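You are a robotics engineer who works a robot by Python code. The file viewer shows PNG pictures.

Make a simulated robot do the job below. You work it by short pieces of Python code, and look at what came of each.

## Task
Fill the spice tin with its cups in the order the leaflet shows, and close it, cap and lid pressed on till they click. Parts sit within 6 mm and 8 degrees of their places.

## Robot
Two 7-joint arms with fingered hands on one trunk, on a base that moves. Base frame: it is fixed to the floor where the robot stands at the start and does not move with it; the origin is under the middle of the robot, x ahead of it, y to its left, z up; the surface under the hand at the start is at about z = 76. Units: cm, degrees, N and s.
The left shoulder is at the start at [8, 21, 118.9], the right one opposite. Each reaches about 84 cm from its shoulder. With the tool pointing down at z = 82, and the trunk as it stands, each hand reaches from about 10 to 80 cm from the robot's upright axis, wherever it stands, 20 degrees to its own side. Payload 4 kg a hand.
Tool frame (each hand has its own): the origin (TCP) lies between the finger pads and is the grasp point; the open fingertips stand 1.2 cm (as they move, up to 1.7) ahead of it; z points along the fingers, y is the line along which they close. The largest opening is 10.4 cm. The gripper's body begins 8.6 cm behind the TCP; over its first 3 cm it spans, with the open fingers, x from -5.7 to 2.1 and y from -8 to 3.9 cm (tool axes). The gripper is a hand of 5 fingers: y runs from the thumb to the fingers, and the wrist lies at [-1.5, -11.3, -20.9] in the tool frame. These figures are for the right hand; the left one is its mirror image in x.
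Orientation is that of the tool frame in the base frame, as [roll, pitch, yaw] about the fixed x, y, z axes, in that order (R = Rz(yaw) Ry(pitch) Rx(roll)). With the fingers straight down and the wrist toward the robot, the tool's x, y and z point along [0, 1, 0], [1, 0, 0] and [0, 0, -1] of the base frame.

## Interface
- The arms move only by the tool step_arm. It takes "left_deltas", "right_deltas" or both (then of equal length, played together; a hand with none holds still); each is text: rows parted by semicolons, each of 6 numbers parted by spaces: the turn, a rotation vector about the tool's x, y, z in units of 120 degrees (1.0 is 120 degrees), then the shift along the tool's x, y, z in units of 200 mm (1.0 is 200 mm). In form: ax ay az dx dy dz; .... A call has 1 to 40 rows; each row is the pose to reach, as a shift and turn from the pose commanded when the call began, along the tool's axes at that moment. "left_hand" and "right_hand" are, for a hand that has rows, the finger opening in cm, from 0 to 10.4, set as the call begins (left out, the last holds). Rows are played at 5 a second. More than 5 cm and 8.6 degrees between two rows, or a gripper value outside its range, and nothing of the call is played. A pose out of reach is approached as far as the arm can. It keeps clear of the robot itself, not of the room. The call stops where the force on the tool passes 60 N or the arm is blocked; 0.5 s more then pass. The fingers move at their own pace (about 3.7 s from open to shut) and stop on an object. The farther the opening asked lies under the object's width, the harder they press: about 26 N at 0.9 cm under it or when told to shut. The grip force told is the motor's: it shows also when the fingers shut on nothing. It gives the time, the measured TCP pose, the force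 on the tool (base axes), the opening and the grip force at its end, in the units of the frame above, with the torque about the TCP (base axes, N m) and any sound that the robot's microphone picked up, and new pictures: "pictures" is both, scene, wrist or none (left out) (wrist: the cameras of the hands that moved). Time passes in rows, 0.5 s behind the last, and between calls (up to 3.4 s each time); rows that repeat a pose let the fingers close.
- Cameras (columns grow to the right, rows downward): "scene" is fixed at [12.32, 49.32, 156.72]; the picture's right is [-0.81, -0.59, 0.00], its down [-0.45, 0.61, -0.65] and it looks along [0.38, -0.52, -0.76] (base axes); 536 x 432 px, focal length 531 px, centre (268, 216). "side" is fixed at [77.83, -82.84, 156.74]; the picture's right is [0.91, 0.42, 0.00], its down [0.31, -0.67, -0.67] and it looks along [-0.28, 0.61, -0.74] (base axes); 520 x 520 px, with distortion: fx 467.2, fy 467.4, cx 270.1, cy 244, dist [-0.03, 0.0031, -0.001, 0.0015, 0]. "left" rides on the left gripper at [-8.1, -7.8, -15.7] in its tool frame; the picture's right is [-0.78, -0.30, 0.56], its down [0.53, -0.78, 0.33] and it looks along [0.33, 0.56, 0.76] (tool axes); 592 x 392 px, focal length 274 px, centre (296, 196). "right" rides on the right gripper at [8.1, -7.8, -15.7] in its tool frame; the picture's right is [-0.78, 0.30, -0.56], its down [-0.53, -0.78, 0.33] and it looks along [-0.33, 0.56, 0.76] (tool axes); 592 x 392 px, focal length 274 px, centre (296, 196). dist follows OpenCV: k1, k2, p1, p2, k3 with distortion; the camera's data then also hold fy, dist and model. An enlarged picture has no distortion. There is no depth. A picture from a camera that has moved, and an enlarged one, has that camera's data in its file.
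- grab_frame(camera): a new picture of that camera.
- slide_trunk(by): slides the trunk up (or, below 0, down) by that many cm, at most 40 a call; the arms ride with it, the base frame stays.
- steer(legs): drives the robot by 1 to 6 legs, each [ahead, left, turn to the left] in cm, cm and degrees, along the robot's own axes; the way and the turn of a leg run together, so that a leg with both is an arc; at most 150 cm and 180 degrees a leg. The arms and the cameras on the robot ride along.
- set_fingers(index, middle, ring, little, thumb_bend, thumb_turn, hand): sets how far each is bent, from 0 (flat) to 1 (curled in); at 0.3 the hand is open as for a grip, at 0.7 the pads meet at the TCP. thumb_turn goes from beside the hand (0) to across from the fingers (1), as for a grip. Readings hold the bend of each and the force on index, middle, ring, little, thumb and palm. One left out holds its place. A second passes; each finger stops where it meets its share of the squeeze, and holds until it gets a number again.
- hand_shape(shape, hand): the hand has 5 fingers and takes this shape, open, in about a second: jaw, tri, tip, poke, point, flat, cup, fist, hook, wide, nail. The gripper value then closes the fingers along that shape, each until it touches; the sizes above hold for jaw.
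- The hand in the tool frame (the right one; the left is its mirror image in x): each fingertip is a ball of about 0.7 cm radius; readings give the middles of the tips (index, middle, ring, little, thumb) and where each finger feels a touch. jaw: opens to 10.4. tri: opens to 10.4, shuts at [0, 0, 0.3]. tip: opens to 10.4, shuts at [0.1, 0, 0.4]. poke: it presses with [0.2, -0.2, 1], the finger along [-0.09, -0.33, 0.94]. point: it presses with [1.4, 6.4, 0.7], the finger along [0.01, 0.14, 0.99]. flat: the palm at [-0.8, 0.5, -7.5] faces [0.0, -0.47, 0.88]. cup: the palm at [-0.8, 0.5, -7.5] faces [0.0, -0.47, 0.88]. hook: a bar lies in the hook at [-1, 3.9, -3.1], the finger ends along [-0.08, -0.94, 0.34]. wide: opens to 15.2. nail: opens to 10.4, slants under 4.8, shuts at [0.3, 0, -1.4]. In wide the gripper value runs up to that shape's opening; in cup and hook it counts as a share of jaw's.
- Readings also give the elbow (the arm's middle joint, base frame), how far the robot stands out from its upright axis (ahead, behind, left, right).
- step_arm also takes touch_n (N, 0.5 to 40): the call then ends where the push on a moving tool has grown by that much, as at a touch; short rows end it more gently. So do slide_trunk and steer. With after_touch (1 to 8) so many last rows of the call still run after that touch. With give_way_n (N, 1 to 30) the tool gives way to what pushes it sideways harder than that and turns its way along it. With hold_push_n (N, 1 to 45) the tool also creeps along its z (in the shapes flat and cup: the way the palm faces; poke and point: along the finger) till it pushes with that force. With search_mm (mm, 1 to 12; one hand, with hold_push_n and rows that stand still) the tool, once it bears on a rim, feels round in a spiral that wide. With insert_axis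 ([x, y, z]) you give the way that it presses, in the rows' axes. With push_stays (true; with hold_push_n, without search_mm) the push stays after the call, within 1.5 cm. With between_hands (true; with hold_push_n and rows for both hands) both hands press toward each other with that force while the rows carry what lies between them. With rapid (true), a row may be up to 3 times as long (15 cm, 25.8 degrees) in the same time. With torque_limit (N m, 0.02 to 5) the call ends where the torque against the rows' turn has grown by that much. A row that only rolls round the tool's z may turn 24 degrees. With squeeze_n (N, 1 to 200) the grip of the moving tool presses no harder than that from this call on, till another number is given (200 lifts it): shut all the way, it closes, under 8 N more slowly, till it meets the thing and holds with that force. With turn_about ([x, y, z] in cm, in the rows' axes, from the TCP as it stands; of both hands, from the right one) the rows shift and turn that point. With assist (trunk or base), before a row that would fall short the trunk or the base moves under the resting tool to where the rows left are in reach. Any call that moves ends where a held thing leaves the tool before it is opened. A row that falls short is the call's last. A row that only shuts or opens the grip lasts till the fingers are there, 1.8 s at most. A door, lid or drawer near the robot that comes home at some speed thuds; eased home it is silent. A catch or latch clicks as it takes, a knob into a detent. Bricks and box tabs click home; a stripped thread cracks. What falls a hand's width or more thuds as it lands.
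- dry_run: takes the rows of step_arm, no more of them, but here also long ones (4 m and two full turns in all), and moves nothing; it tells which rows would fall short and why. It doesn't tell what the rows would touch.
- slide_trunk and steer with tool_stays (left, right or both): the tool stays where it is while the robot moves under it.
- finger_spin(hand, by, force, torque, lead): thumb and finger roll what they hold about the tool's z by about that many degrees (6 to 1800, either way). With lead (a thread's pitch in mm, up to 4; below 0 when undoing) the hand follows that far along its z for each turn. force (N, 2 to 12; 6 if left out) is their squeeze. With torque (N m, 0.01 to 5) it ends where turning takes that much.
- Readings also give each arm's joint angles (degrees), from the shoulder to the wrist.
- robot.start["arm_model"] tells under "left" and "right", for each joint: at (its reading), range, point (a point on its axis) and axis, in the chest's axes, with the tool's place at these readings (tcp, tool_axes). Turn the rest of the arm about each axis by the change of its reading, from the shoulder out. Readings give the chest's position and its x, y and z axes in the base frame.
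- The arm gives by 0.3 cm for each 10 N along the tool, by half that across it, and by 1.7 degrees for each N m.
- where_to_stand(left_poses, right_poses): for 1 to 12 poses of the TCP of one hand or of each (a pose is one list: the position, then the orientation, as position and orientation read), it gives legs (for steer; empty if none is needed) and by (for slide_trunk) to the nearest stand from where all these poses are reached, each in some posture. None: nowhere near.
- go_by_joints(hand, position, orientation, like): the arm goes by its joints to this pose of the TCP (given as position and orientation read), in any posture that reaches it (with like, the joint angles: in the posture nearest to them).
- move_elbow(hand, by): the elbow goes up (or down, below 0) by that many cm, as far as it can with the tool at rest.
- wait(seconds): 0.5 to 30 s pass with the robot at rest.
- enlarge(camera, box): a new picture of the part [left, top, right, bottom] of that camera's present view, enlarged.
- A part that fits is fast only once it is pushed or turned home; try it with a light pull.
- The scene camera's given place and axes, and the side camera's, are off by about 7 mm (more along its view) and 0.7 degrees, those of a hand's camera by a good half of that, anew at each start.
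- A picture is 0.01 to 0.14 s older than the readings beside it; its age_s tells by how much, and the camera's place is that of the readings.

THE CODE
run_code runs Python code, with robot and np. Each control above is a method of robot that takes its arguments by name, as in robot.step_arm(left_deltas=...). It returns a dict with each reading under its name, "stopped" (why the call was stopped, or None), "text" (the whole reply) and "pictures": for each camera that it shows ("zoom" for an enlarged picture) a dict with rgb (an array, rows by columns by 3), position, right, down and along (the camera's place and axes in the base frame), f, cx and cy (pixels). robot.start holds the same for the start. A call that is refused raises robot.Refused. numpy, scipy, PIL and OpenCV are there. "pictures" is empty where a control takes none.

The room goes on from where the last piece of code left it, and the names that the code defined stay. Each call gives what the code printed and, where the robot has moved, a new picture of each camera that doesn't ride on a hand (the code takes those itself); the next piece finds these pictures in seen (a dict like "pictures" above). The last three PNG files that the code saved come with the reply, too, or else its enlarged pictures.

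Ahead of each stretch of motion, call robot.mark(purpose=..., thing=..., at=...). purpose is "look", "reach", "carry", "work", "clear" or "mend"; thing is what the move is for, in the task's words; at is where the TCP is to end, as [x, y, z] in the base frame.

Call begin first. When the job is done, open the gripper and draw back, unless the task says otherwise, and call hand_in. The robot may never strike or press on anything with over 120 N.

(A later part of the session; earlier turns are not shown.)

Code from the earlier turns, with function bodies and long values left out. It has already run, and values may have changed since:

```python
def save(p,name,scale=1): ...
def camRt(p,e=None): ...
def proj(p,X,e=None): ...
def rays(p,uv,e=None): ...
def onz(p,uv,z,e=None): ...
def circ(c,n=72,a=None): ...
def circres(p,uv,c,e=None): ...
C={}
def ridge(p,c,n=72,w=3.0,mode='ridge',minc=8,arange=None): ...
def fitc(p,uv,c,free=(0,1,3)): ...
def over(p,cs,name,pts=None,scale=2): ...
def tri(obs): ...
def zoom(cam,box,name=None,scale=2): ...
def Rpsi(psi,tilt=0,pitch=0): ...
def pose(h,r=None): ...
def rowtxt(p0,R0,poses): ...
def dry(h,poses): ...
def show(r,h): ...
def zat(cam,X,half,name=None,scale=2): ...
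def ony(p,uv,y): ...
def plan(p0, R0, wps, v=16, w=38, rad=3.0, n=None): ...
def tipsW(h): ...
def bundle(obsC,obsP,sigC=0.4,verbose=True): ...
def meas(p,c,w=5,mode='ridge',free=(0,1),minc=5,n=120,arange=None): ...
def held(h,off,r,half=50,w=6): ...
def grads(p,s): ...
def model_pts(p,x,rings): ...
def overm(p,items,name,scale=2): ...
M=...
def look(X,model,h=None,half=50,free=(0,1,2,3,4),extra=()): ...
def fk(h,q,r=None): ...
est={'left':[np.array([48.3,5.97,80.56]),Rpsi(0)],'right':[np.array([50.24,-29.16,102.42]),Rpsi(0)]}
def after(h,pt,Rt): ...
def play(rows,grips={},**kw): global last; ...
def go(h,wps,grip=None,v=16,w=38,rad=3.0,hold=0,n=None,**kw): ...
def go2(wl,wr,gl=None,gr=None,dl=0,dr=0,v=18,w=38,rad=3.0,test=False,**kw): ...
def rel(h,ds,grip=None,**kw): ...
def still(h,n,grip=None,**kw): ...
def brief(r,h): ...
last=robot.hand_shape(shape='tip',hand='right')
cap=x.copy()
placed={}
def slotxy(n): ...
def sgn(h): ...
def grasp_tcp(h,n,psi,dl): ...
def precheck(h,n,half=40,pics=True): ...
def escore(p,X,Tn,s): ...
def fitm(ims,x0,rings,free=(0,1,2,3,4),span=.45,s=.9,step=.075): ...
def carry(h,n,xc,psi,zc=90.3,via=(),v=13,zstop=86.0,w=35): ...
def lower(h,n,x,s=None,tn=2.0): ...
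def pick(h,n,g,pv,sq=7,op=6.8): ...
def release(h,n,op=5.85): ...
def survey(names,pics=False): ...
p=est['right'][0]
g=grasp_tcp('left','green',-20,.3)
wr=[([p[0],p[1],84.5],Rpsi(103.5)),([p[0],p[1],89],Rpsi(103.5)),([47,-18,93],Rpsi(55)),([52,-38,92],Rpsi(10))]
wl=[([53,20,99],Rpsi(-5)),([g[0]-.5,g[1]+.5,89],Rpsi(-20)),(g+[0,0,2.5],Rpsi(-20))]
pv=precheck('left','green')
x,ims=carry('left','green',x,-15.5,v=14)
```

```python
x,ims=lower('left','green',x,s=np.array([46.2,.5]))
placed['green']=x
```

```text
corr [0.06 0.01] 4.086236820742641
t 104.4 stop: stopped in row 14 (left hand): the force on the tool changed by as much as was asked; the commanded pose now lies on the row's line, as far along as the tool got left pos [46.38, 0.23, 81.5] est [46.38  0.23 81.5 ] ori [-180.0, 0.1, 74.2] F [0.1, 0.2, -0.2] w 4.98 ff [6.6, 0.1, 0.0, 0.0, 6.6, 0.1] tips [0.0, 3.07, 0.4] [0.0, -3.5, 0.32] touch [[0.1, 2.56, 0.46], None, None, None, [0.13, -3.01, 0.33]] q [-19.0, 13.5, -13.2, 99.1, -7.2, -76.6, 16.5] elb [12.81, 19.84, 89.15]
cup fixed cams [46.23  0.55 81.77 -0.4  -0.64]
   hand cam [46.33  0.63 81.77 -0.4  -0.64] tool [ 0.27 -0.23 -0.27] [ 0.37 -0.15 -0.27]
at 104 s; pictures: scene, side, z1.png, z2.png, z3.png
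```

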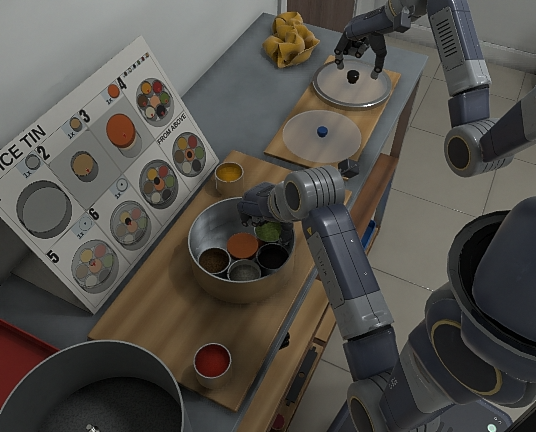

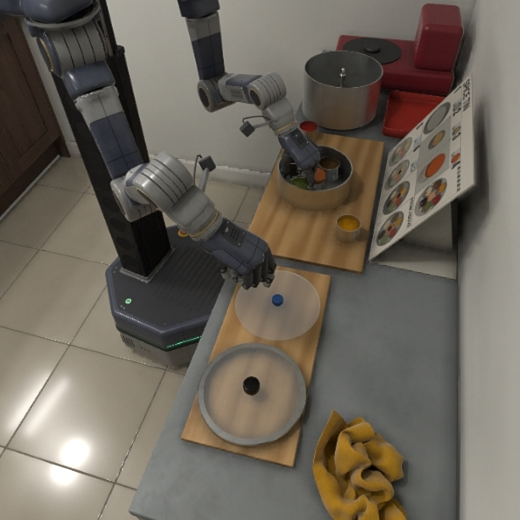

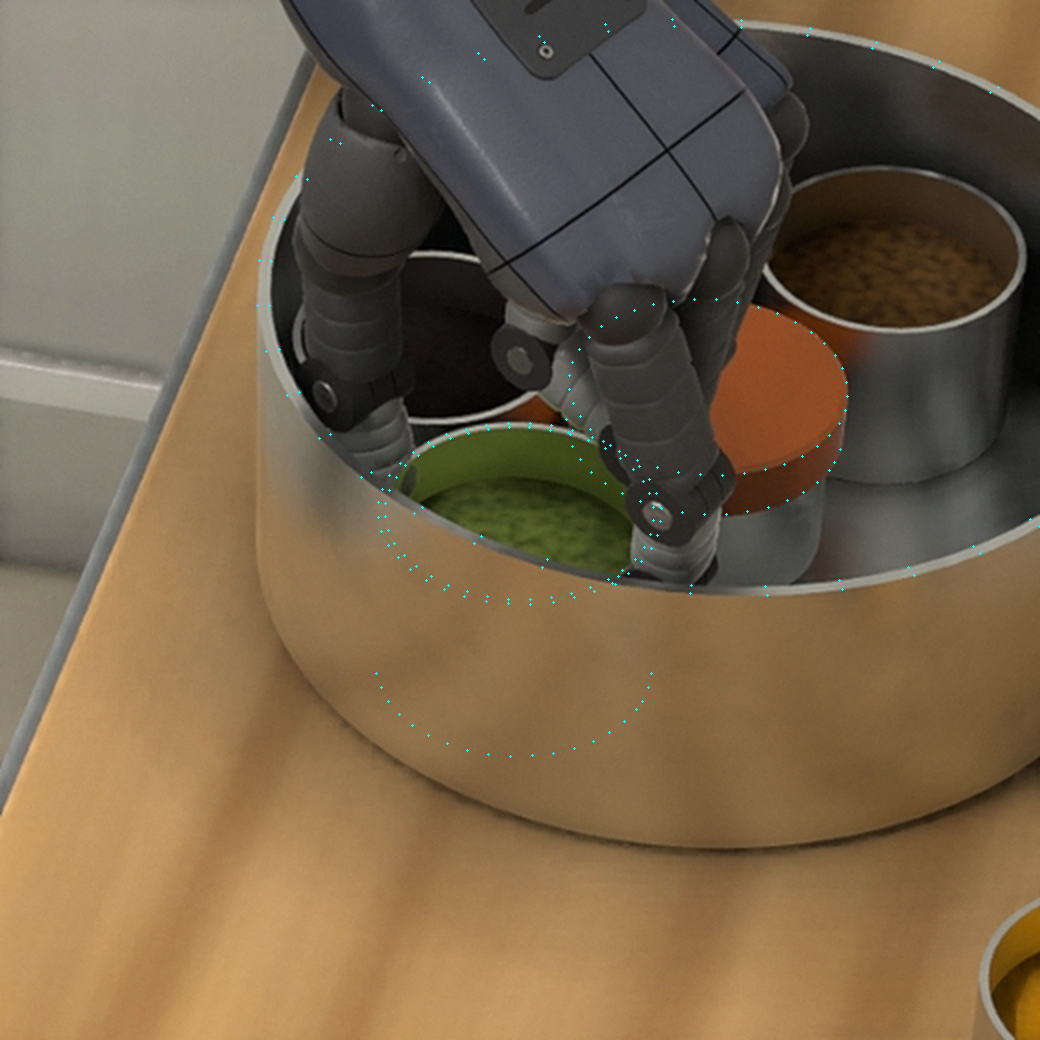

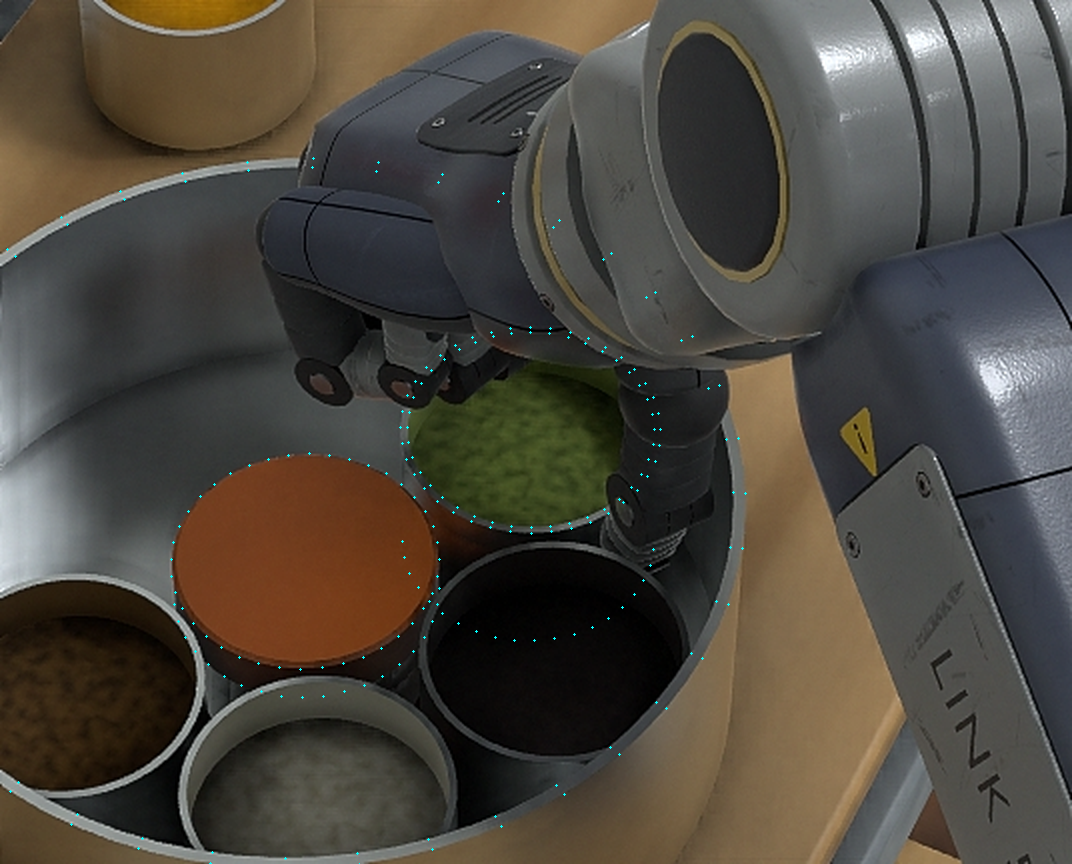

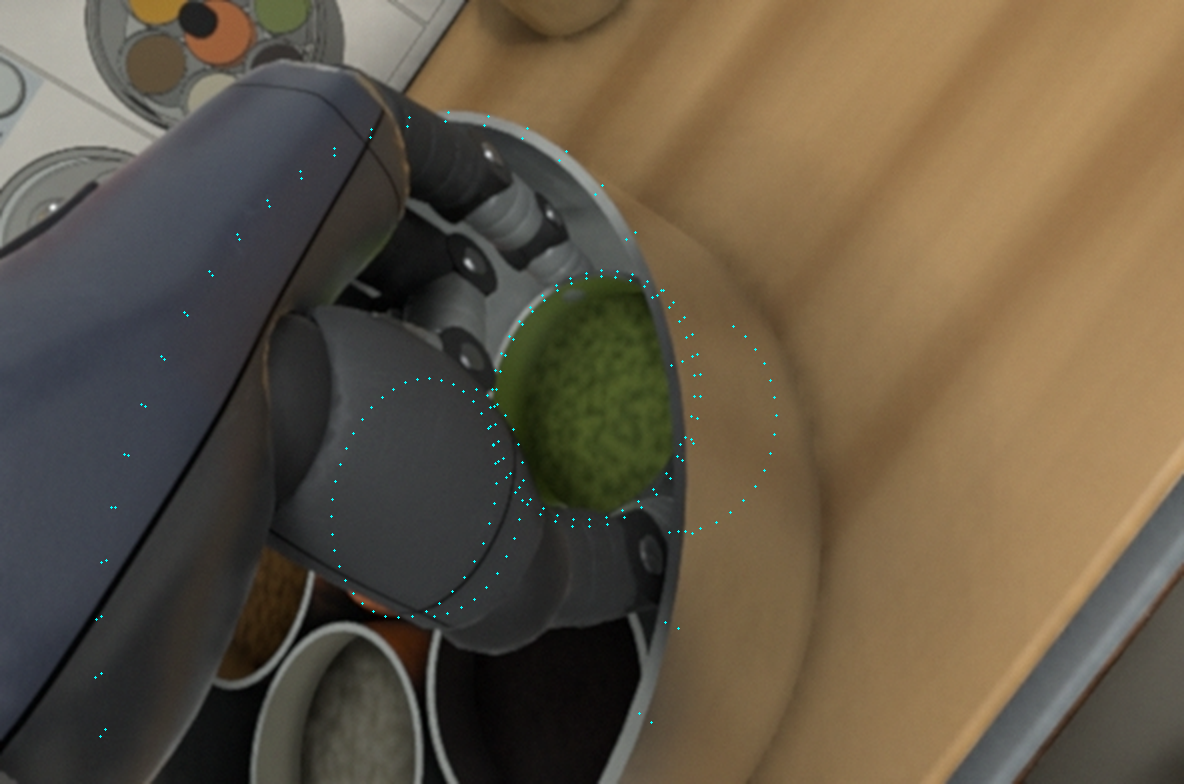

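```python
release('left','green',5.8)
p=est['left'][0];g=grasp_tcp('left','red',-20,.35)-[0,0,.05]
robot.mark(purpose='reach',thing='red cup',at=list(g))
go('left',[([p[0],p[1],88],Rpsi(-15.5)),([g[0],g[1]-.3,88],Rpsi(-20)),(g+[0,0,2.5],Rpsi(-20))],v=13,rad=2.2)
pv=precheck('left','red')
```

```text
t 106.3 stop: None left pos [46.34, 0.19, 81.46] est [46.36  0.21 81.48] ori [-180.0, 0.1, 74.2] F [-0.25, 0.13, -0.02] w 5.93 ff [0.0, 0.0, 0.0, 0.1, 0.1, 0.0] tips [-0.04, 3.59, 0.43] [-0.05, -3.81, 0.34] touch None q [-19.0, 13.5, -13.2, 99.1, -7.3, -76.5, 16.6] elb [12.81, 19.84, 89.15]
t 110.0 stop: None left pos [38.79, 25.5, 83.09] est [38.73 25.46 83.26] ori [179.7, 0.2, 70.2] F [-0.3, 0.3, -0.2] w 5.92 ff [0.1, 0.1, 0.1, 0.0, 0.1, 0.1] tips [-0.04, 3.59, 0.43] [0.06, -3.73, 0.33] touch None q [13.1, -3.0, 12.6, 118.9, 26.5, -88.0, -39.6] elb [4.6, 19.86, 89.25]
hand by cam [38.75 25.46 83.09] read [38.79 25.5  83.09] est [38.73 25.46 83.26]
at 110 s; pictures: scene, side, z1.png, z2.png, z3.png
```

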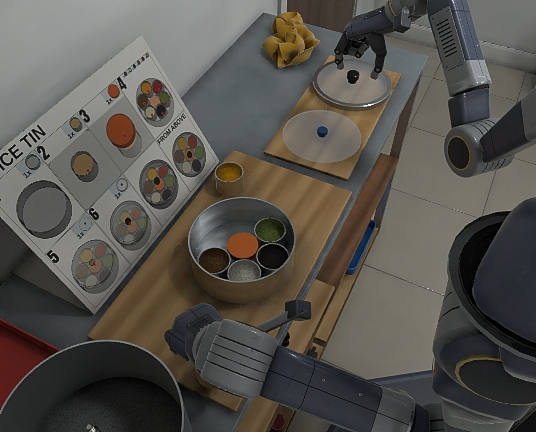

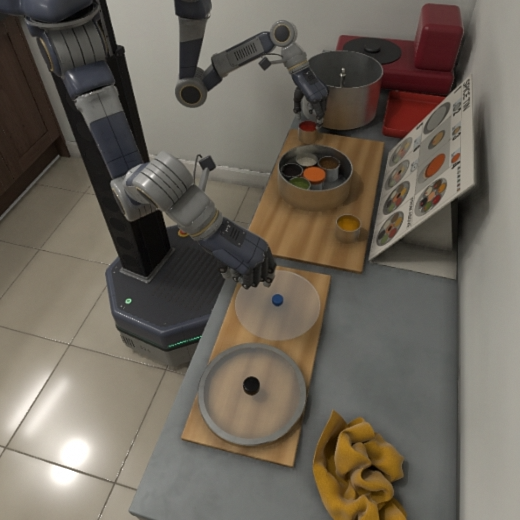

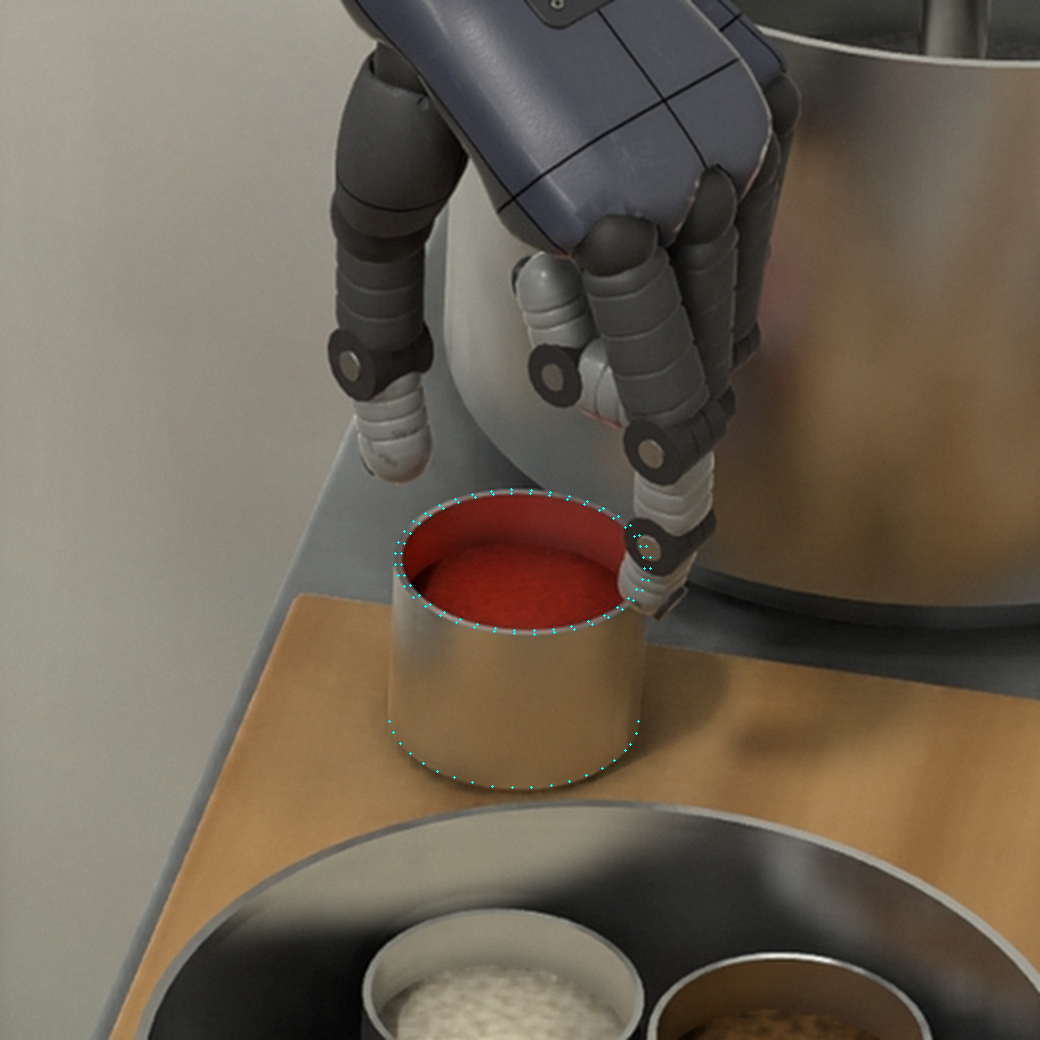

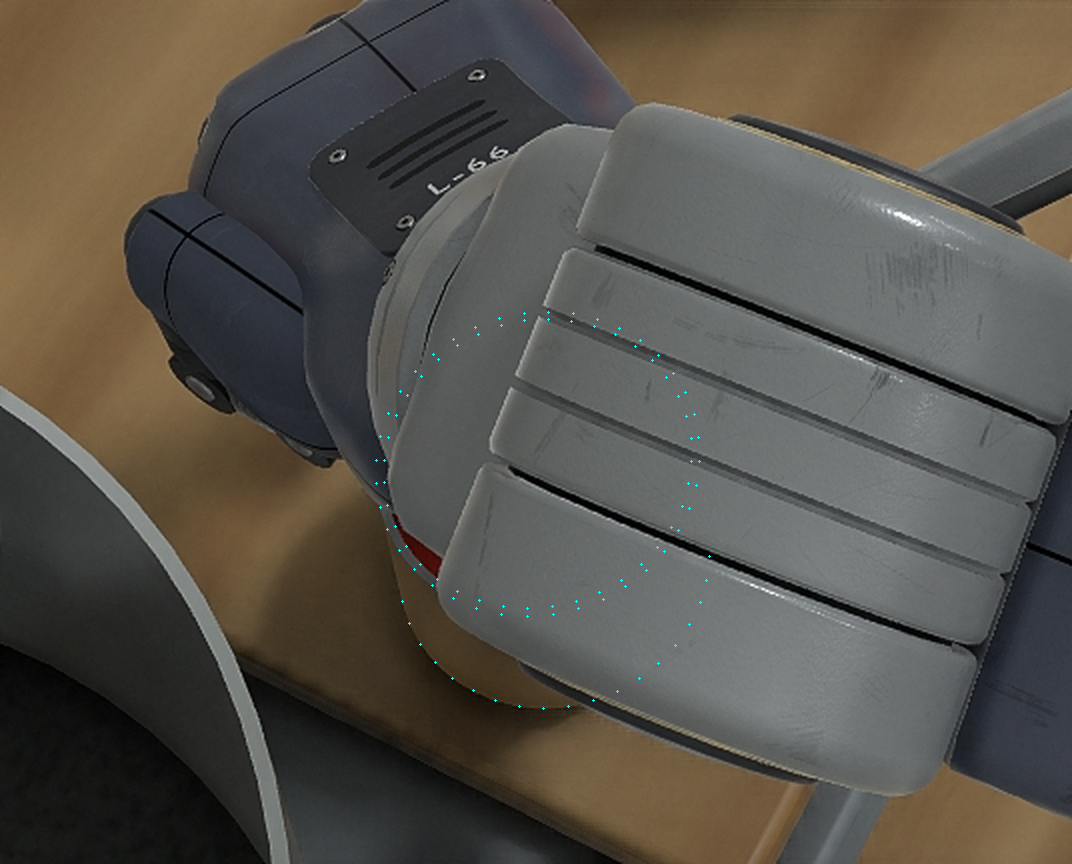

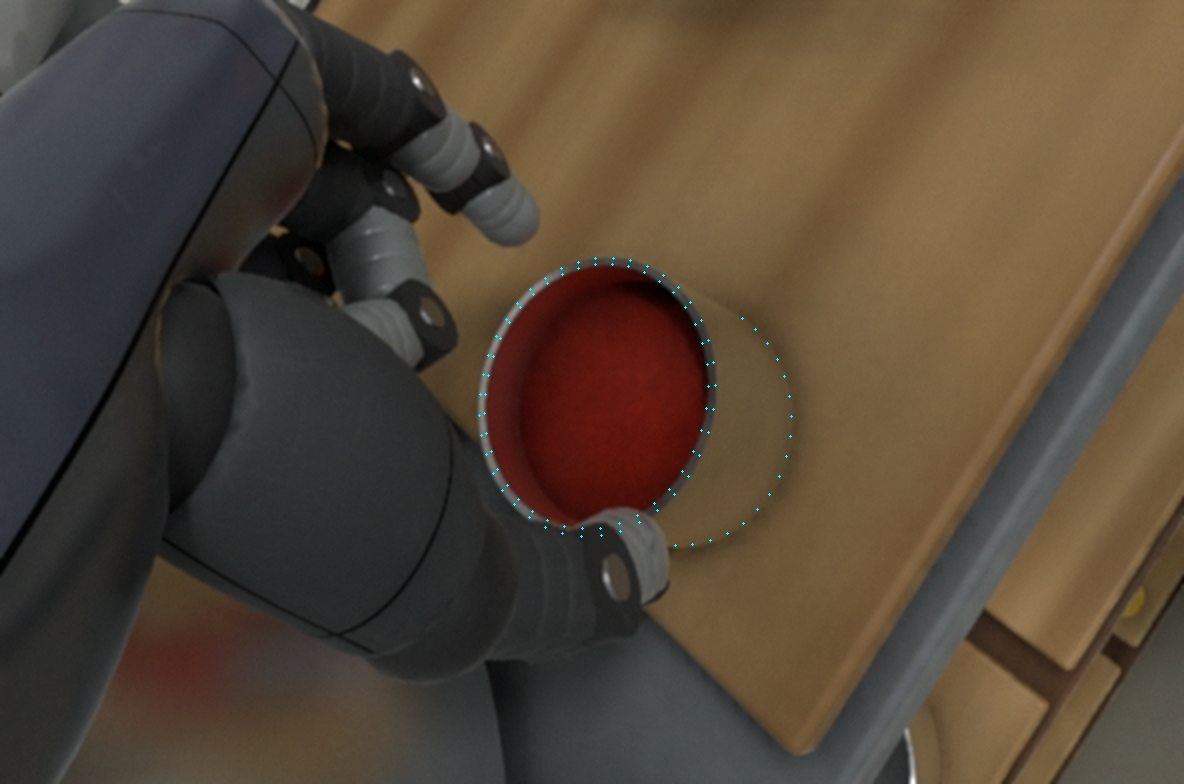

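```python
survey(['brown','white','black','green'])
x,ims=pick('left','red',g,pv+[.02,.06,0])
assert min(last['left_finger forces'][0],last['left_finger forces'][4])>4 and np.linalg.norm(x[:2]-C['red'][:2])<.4
x,ims=carry('left','red',x,44.5,v=14,zstop=86.2)
```

```text
brown [50.02 11.66] err [-0.11 -0.09] r 5.83 phi 0.8
white [44.24 10.68] err [-0.05  0.02] r 6.00 phi 0.2
black [42.39  5.01] err [ 0.09 -0.05] r 5.87 phi 0.6
green [46.2   0.56] err [0.04 0.02] r 5.91 phi 0.3
cap [48.13  6.11 81.59  0.    0.  ] tin [48.17  6.14 83.91  0.    0.  ]
t 111.8 stop: None left pos [38.45, 25.52, 80.83] est [38.6  25.47 80.86] ori [179.8, 0.2, 70.2] F [-0.2, -0.2, -0.3] w 6.86 ff [0.1, 0.0, 0.0, 0.0, 0.0, 0.0] tips [0.05, 4.13, 0.35] [-0.08, -4.13, 0.31] touch None q [12.9, -5.8, 12.3, 116.3, 26.9, -83.0, -41.4] elb [3.34, 19.54, 89.32]
t 113.5 stop: None left pos [38.45, 25.53, 80.84] est [38.54 25.49 80.85] ori [179.7, 0.2, 70.2] F [-0.28, -0.19, -0.05] w 5.09 ff [6.5, 0.0, 0.0, 0.0, 6.6, 0.1] tips [0.03, 3.24, 0.41] [0.01, -3.45, 0.31] touch [[0.13, 2.72, 0.4], None, None, None, [-0.03, -2.91, 0.3]] q [12.9, -5.8, 12.3, 116.3, 26.9, -83.0, -41.4] elb [3.34, 19.54, 89.32]
cup fixed cams [38.65 25.81 81.33  0.    0.  ]
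   hand cam [38.52 26.01 81.33  0.    0.  ] tool [ 0.32  0.09 -0.49] [ 0.47 -0.09 -0.49]
t 117.5 stop: None left pos [52.3, 1.3, 85.77] est [52.27  1.35 85.74] ori [179.9, 0.2, 134.3] F [0.2, 0.2, 0.2] w 5.07 ff [6.4, 0.0, 0.0, 0.1, 6.5, 0.1] tips [0.03, 3.24, 0.41] [0.01, -3.45, 0.31] touch [[0.08, 2.65, 0.37], None, None, None, [0.0, -2.88, 0.23]] q [-31.4, 37.6, -9.1, 74.5, -32.2, -104.1, 73.1] elb [22.59, 12.35, 94.14]
cup fixed cams [52.04  1.48 86.38 -1.27 -0.49]
   hand cam [51.89  1.56 86.38 -1.27 -0.49] tool [ 0.31 -0.05 -0.62] [ 0.47 -0.11 -0.62]
slot [52.01  1.62] off [ 0.33 -0.   -0.48]
at 118 s; pictures: scene, side, z1.png, z2.png, z3.png
```

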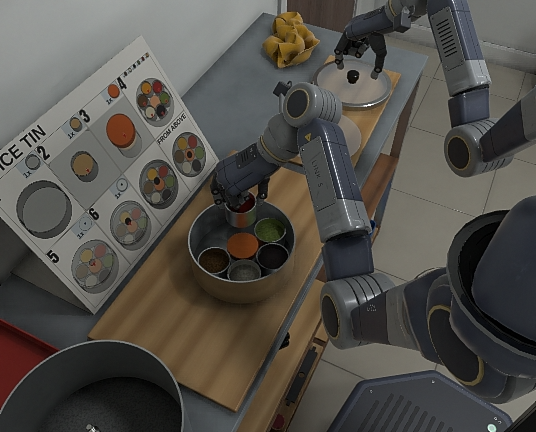

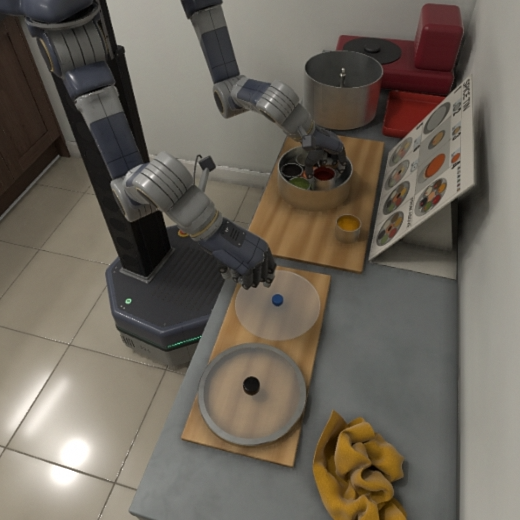

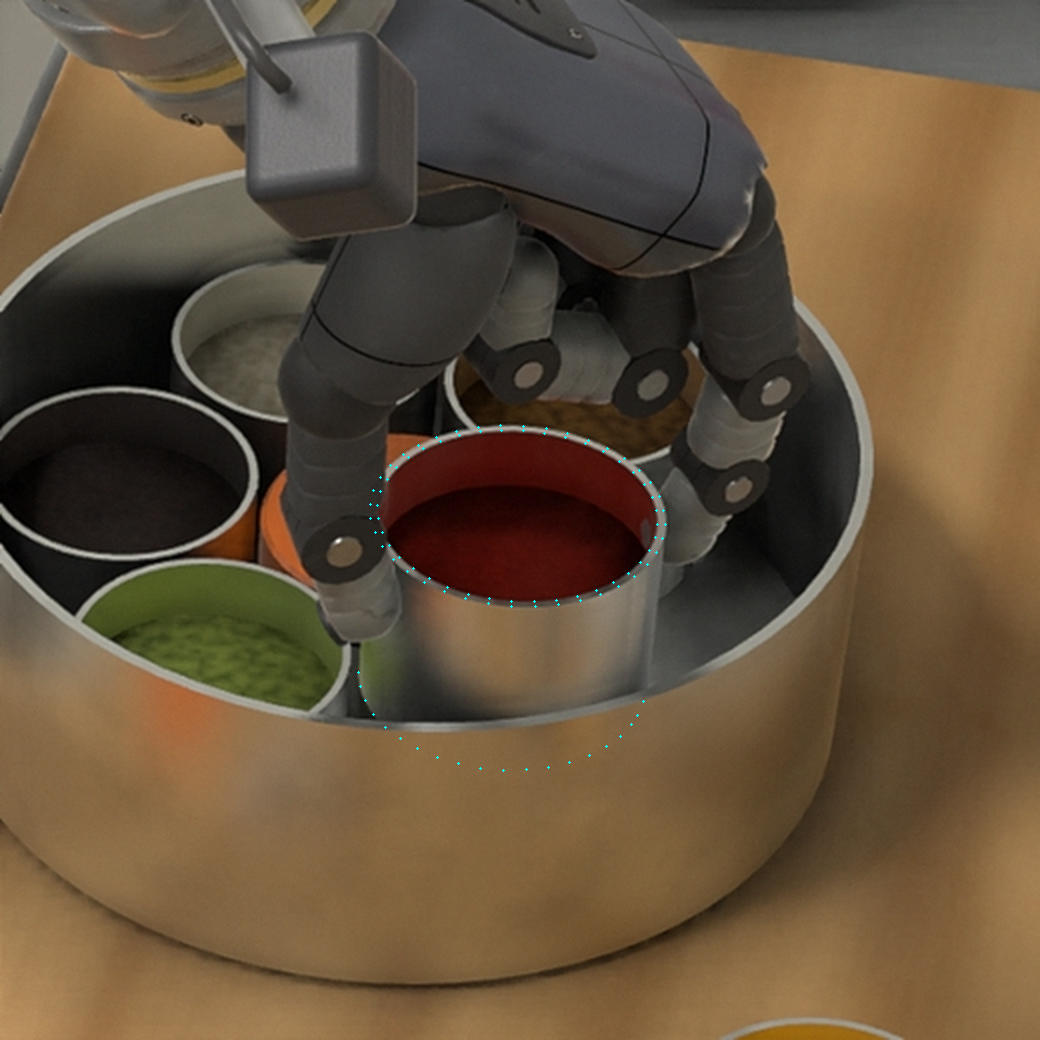

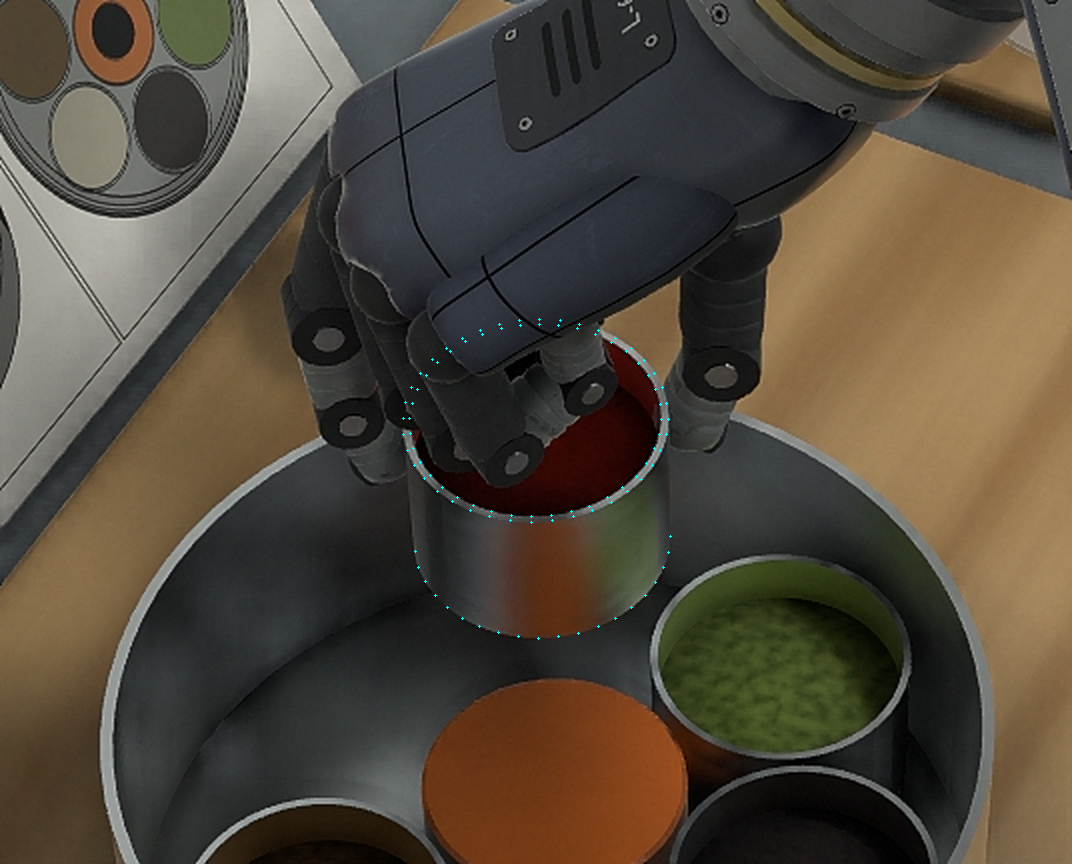

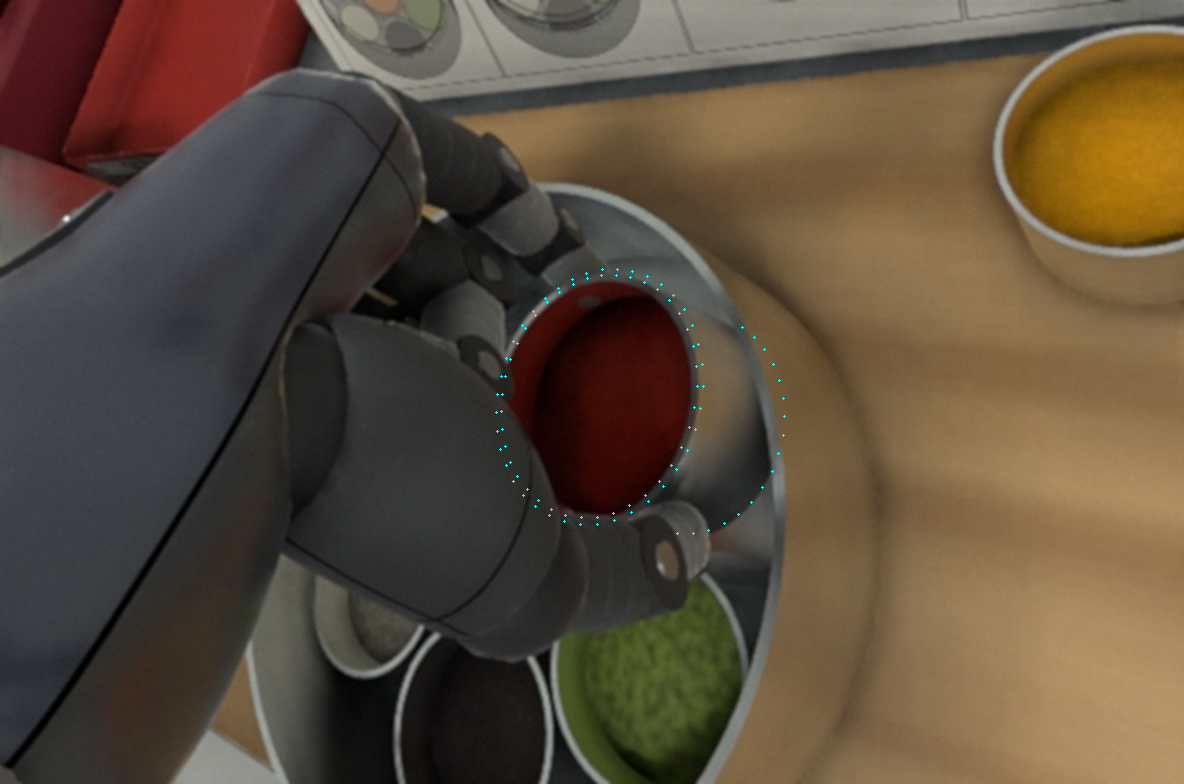

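```python
x,ims=lower('left','red',x,s=np.array([52.04,1.56]))
placed['red']=x
p=est['left'][0];s=slotxy('yellow')
for psi in (0,20,35):
    g=grasp_tcp('left','yellow',psi,.5)
    print(psi,np.linalg.norm(g+Rpsi(psi)@[1.5,-11.3,-20.9]-[8,21,118.9]),dry('left',[([p[0],p[1],88],Rpsi(44.5)),(g+[0,0,7],Rpsi(psi)),(g,Rpsi(psi)),(g+[0,0,9],Rpsi(psi)),([*s,90],Rpsi(100.5)),([*s,86],Rpsi(100.5)),([*s,81],Rpsi(100.5))])['text'])
```

```text
corr [-0.03  0.14] 4.664037278499421
t 121.2 stop: stopped in row 15 (left hand): the force on the tool changed by as much as was asked; the commanded pose now lies on the row's line, as far along as the tool got left pos [52.29, 1.36, 81.22] est [52.29  1.36 81.22] ori [179.9, 0.2, 134.3] F [0.5, -0.2, 0.3] w 5.07 ff [6.5, 0.1, 0.1, 0.1, 6.7, 0.0] tips [0.03, 3.24, 0.41] [0.01, -3.45, 0.31] touch [[0.11, 2.7, 0.44], None, None, None, [-0.01, -2.88, 0.27]] q [-31.5, 34.2, -9.0, 70.3, -32.0, -97.6, 77.3] elb [20.99, 13.31, 93.01]
cup fixed cams [52.08  1.55 81.72 -0.12 -0.23]
   hand cam [51.83  1.49 81.72 -0.12 -0.23] tool [ 0.28 -0.01 -0.5 ] [ 0.41 -0.24 -0.5 ]
0 52.987068173591176 every row is in reach
left fingertips at the last pose, as now bent (base frame): [[53.4, 10.4, 80.4], [53.1, 6.9, 86.8], [51.6, 6.5, 87.5], [50.4, 6.1, 88.0], [54.6, 3.9, 80.6]]
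20 55.30239973333101 every row is in reach
left fingertips at the last pose, as now bent (base frame): [[53.4, 10.4, 80.4], [53.1, 6.9, 86.8], [51.6, 6.5, 87.5], [50.4, 6.1, 88.0], [54.6, 3.9, 80.6]]
35 57.68646674213072 every row is in reach
left fingertips at the last pose, as now bent (base frame): [[53.4, 10.4, 80.4], [53.1, 6.9, 86.8], [51.6, 6.5, 87.5], [50.4, 6.1, 88.0], [54.6, 3.9, 80.6]]
at 121 s; pictures: scene, side, z1.png, z2.png, z3.png
```

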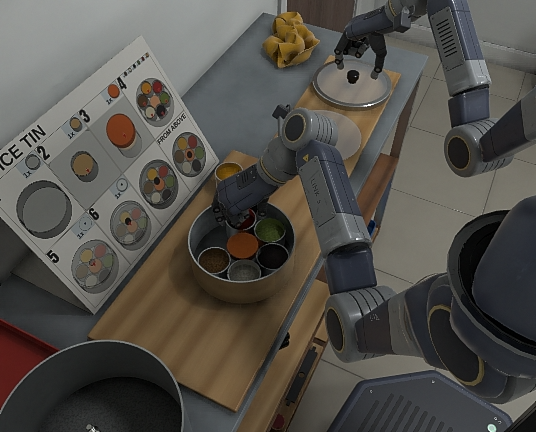

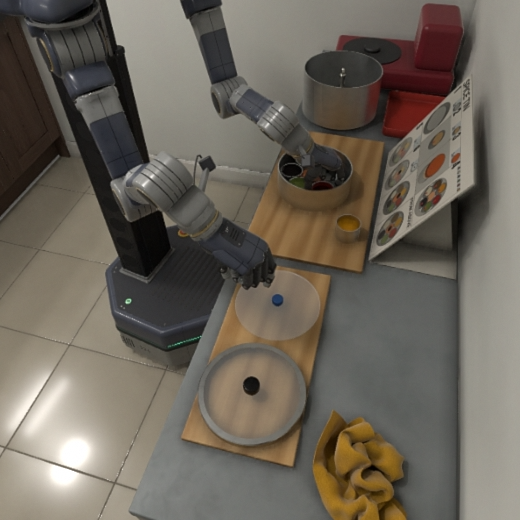

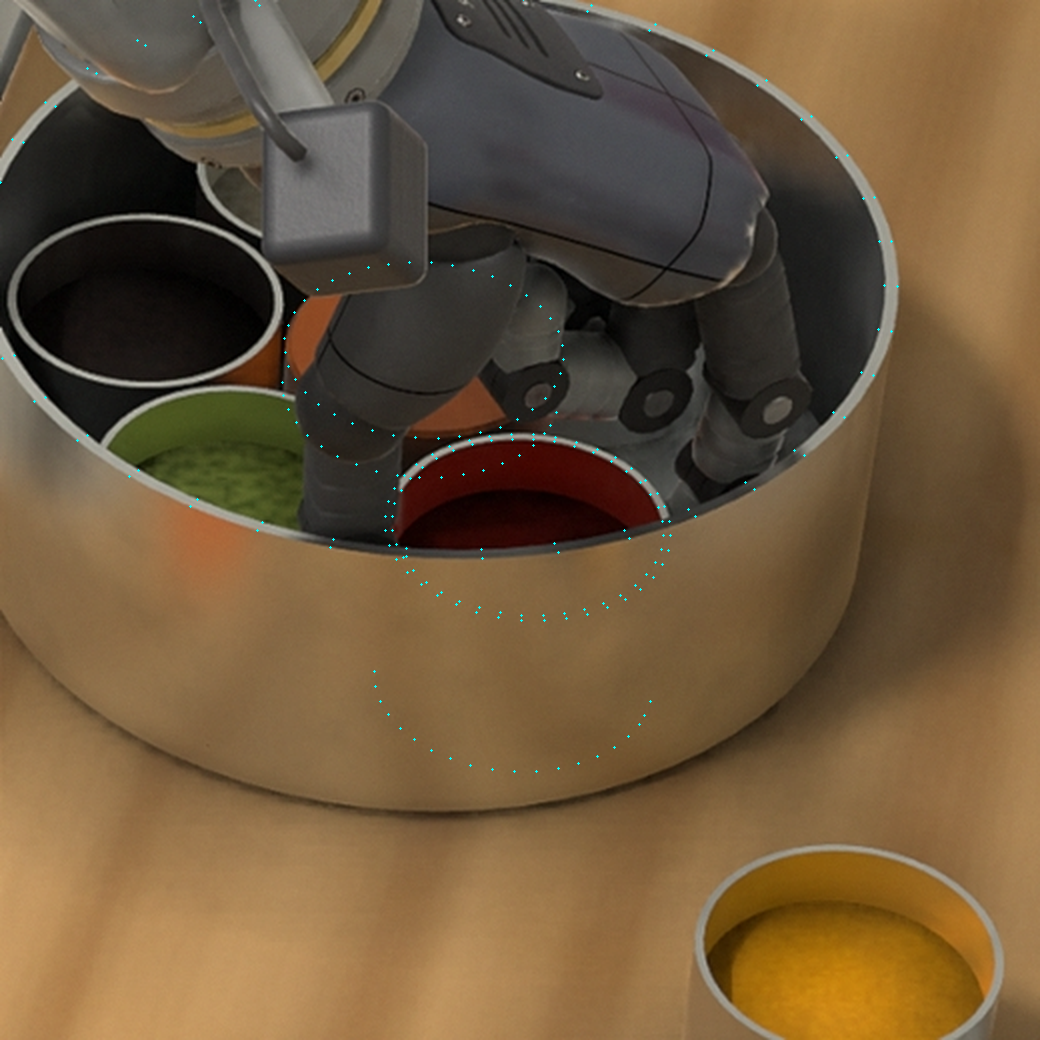

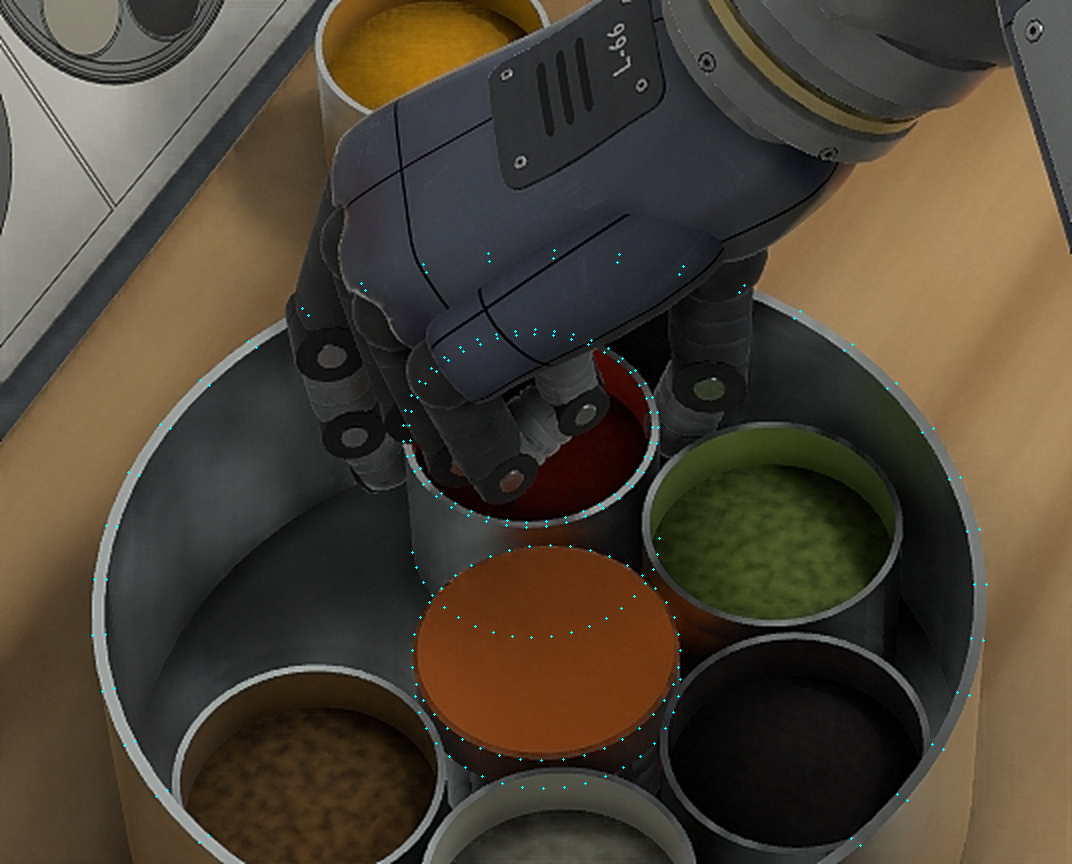

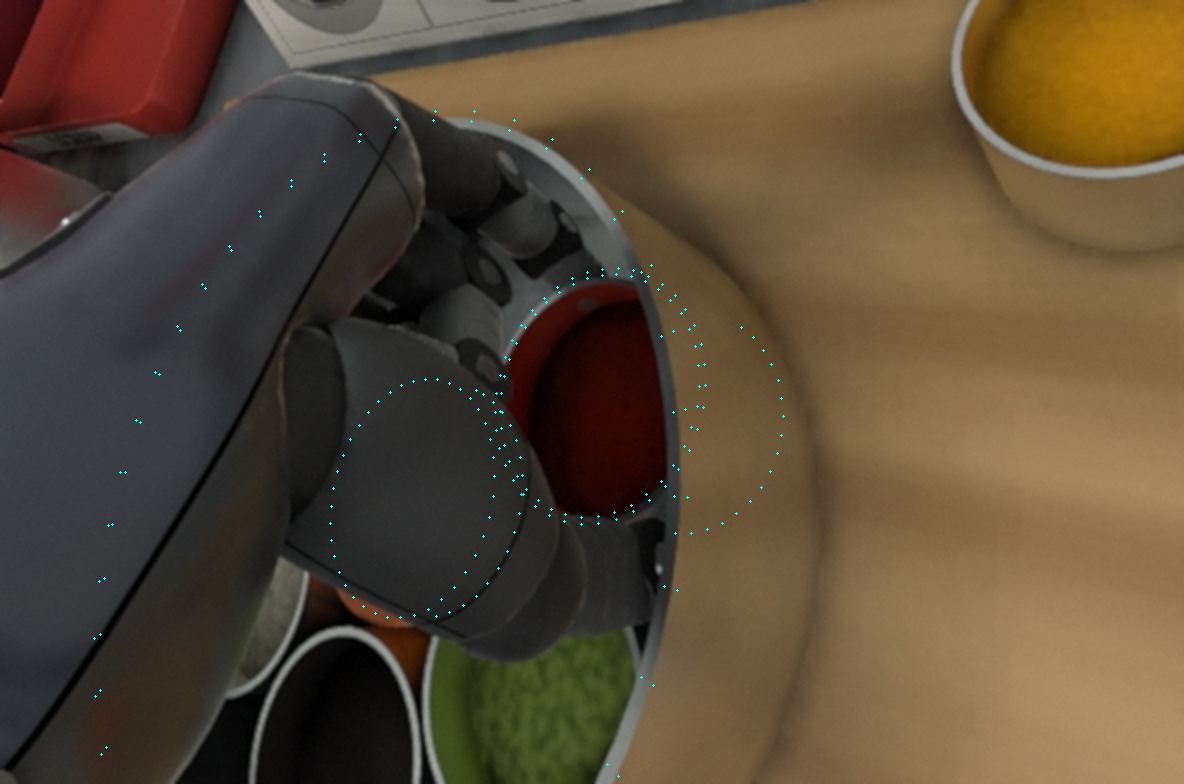

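```python
release('left','red',5.8)
p=est['left'][0];g=grasp_tcp('left','yellow',20,.5)
robot.mark(purpose='reach',thing='yellow cup',at=list(g))
go('left',[([p[0],p[1],88],Rpsi(44.5)),([g[0]-.2,g[1]+.2,88],Rpsi(22)),(g+[0,0,2.5],Rpsi(20))],v=11,rad=2.2)
pv=precheck('left','yellow')
survey(['brown','white','black','green','red'],pics=True)
```

```text
t 122.5 stop: None left pos [52.31, 1.4, 81.23] est [52.3   1.38 81.22] ori [179.9, 0.2, 134.3] F [-0.03, -0.2, 0.36] w 5.8 ff [0.0, 0.0, 0.1, 0.1, 0.0, 0.0] tips [0.08, 3.55, 0.41] [-0.01, -3.7, 0.3] touch None q [-31.5, 34.0, -9.0, 70.5, -32.0, -97.7, 77.3] elb [21.03, 13.4, 93.04]
t 125.8 stop: None left pos [61.9, -7.21, 83.42] est [61.88 -7.21 83.42] ori [180.0, 0.6, 110.2] F [-0.1, -1.0, 0.7] w 5.75 ff [0.0, 0.0, 0.1, 0.0, 0.0, 0.1] tips [0.08, 3.55, 0.41] [-0.01, -3.7, 0.3] touch None q [-31.6, 52.7, -10.4, 44.1, -23.6, -76.8, 61.3] elb [27.14, 9.8, 99.29]
hand by cam [61.9  -7.2  83.42] read [61.9  -7.21 83.42] est [61.88 -7.21 83.42]
brown [50.02 11.66] err [-0.12 -0.09] r 5.82 phi 0.8
white [44.24 10.69] err [-0.05  0.03] r 6.00 phi 0.2
black [42.4   5.01] err [ 0.1  -0.05] r 5.86 phi 0.6
green [46.2   0.56] err [0.04 0.03] r 5.91 phi 0.3
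red [52.03  1.57] err [ 0.01 -0.05] r 6.00 phi -0.2
cap [48.13  6.1  81.59  0.    0.  ] tin [48.18  6.14 83.91  0.    0.  ]
at 126 s; pictures: scene, side, z3.png, z1.png, z2.png
```

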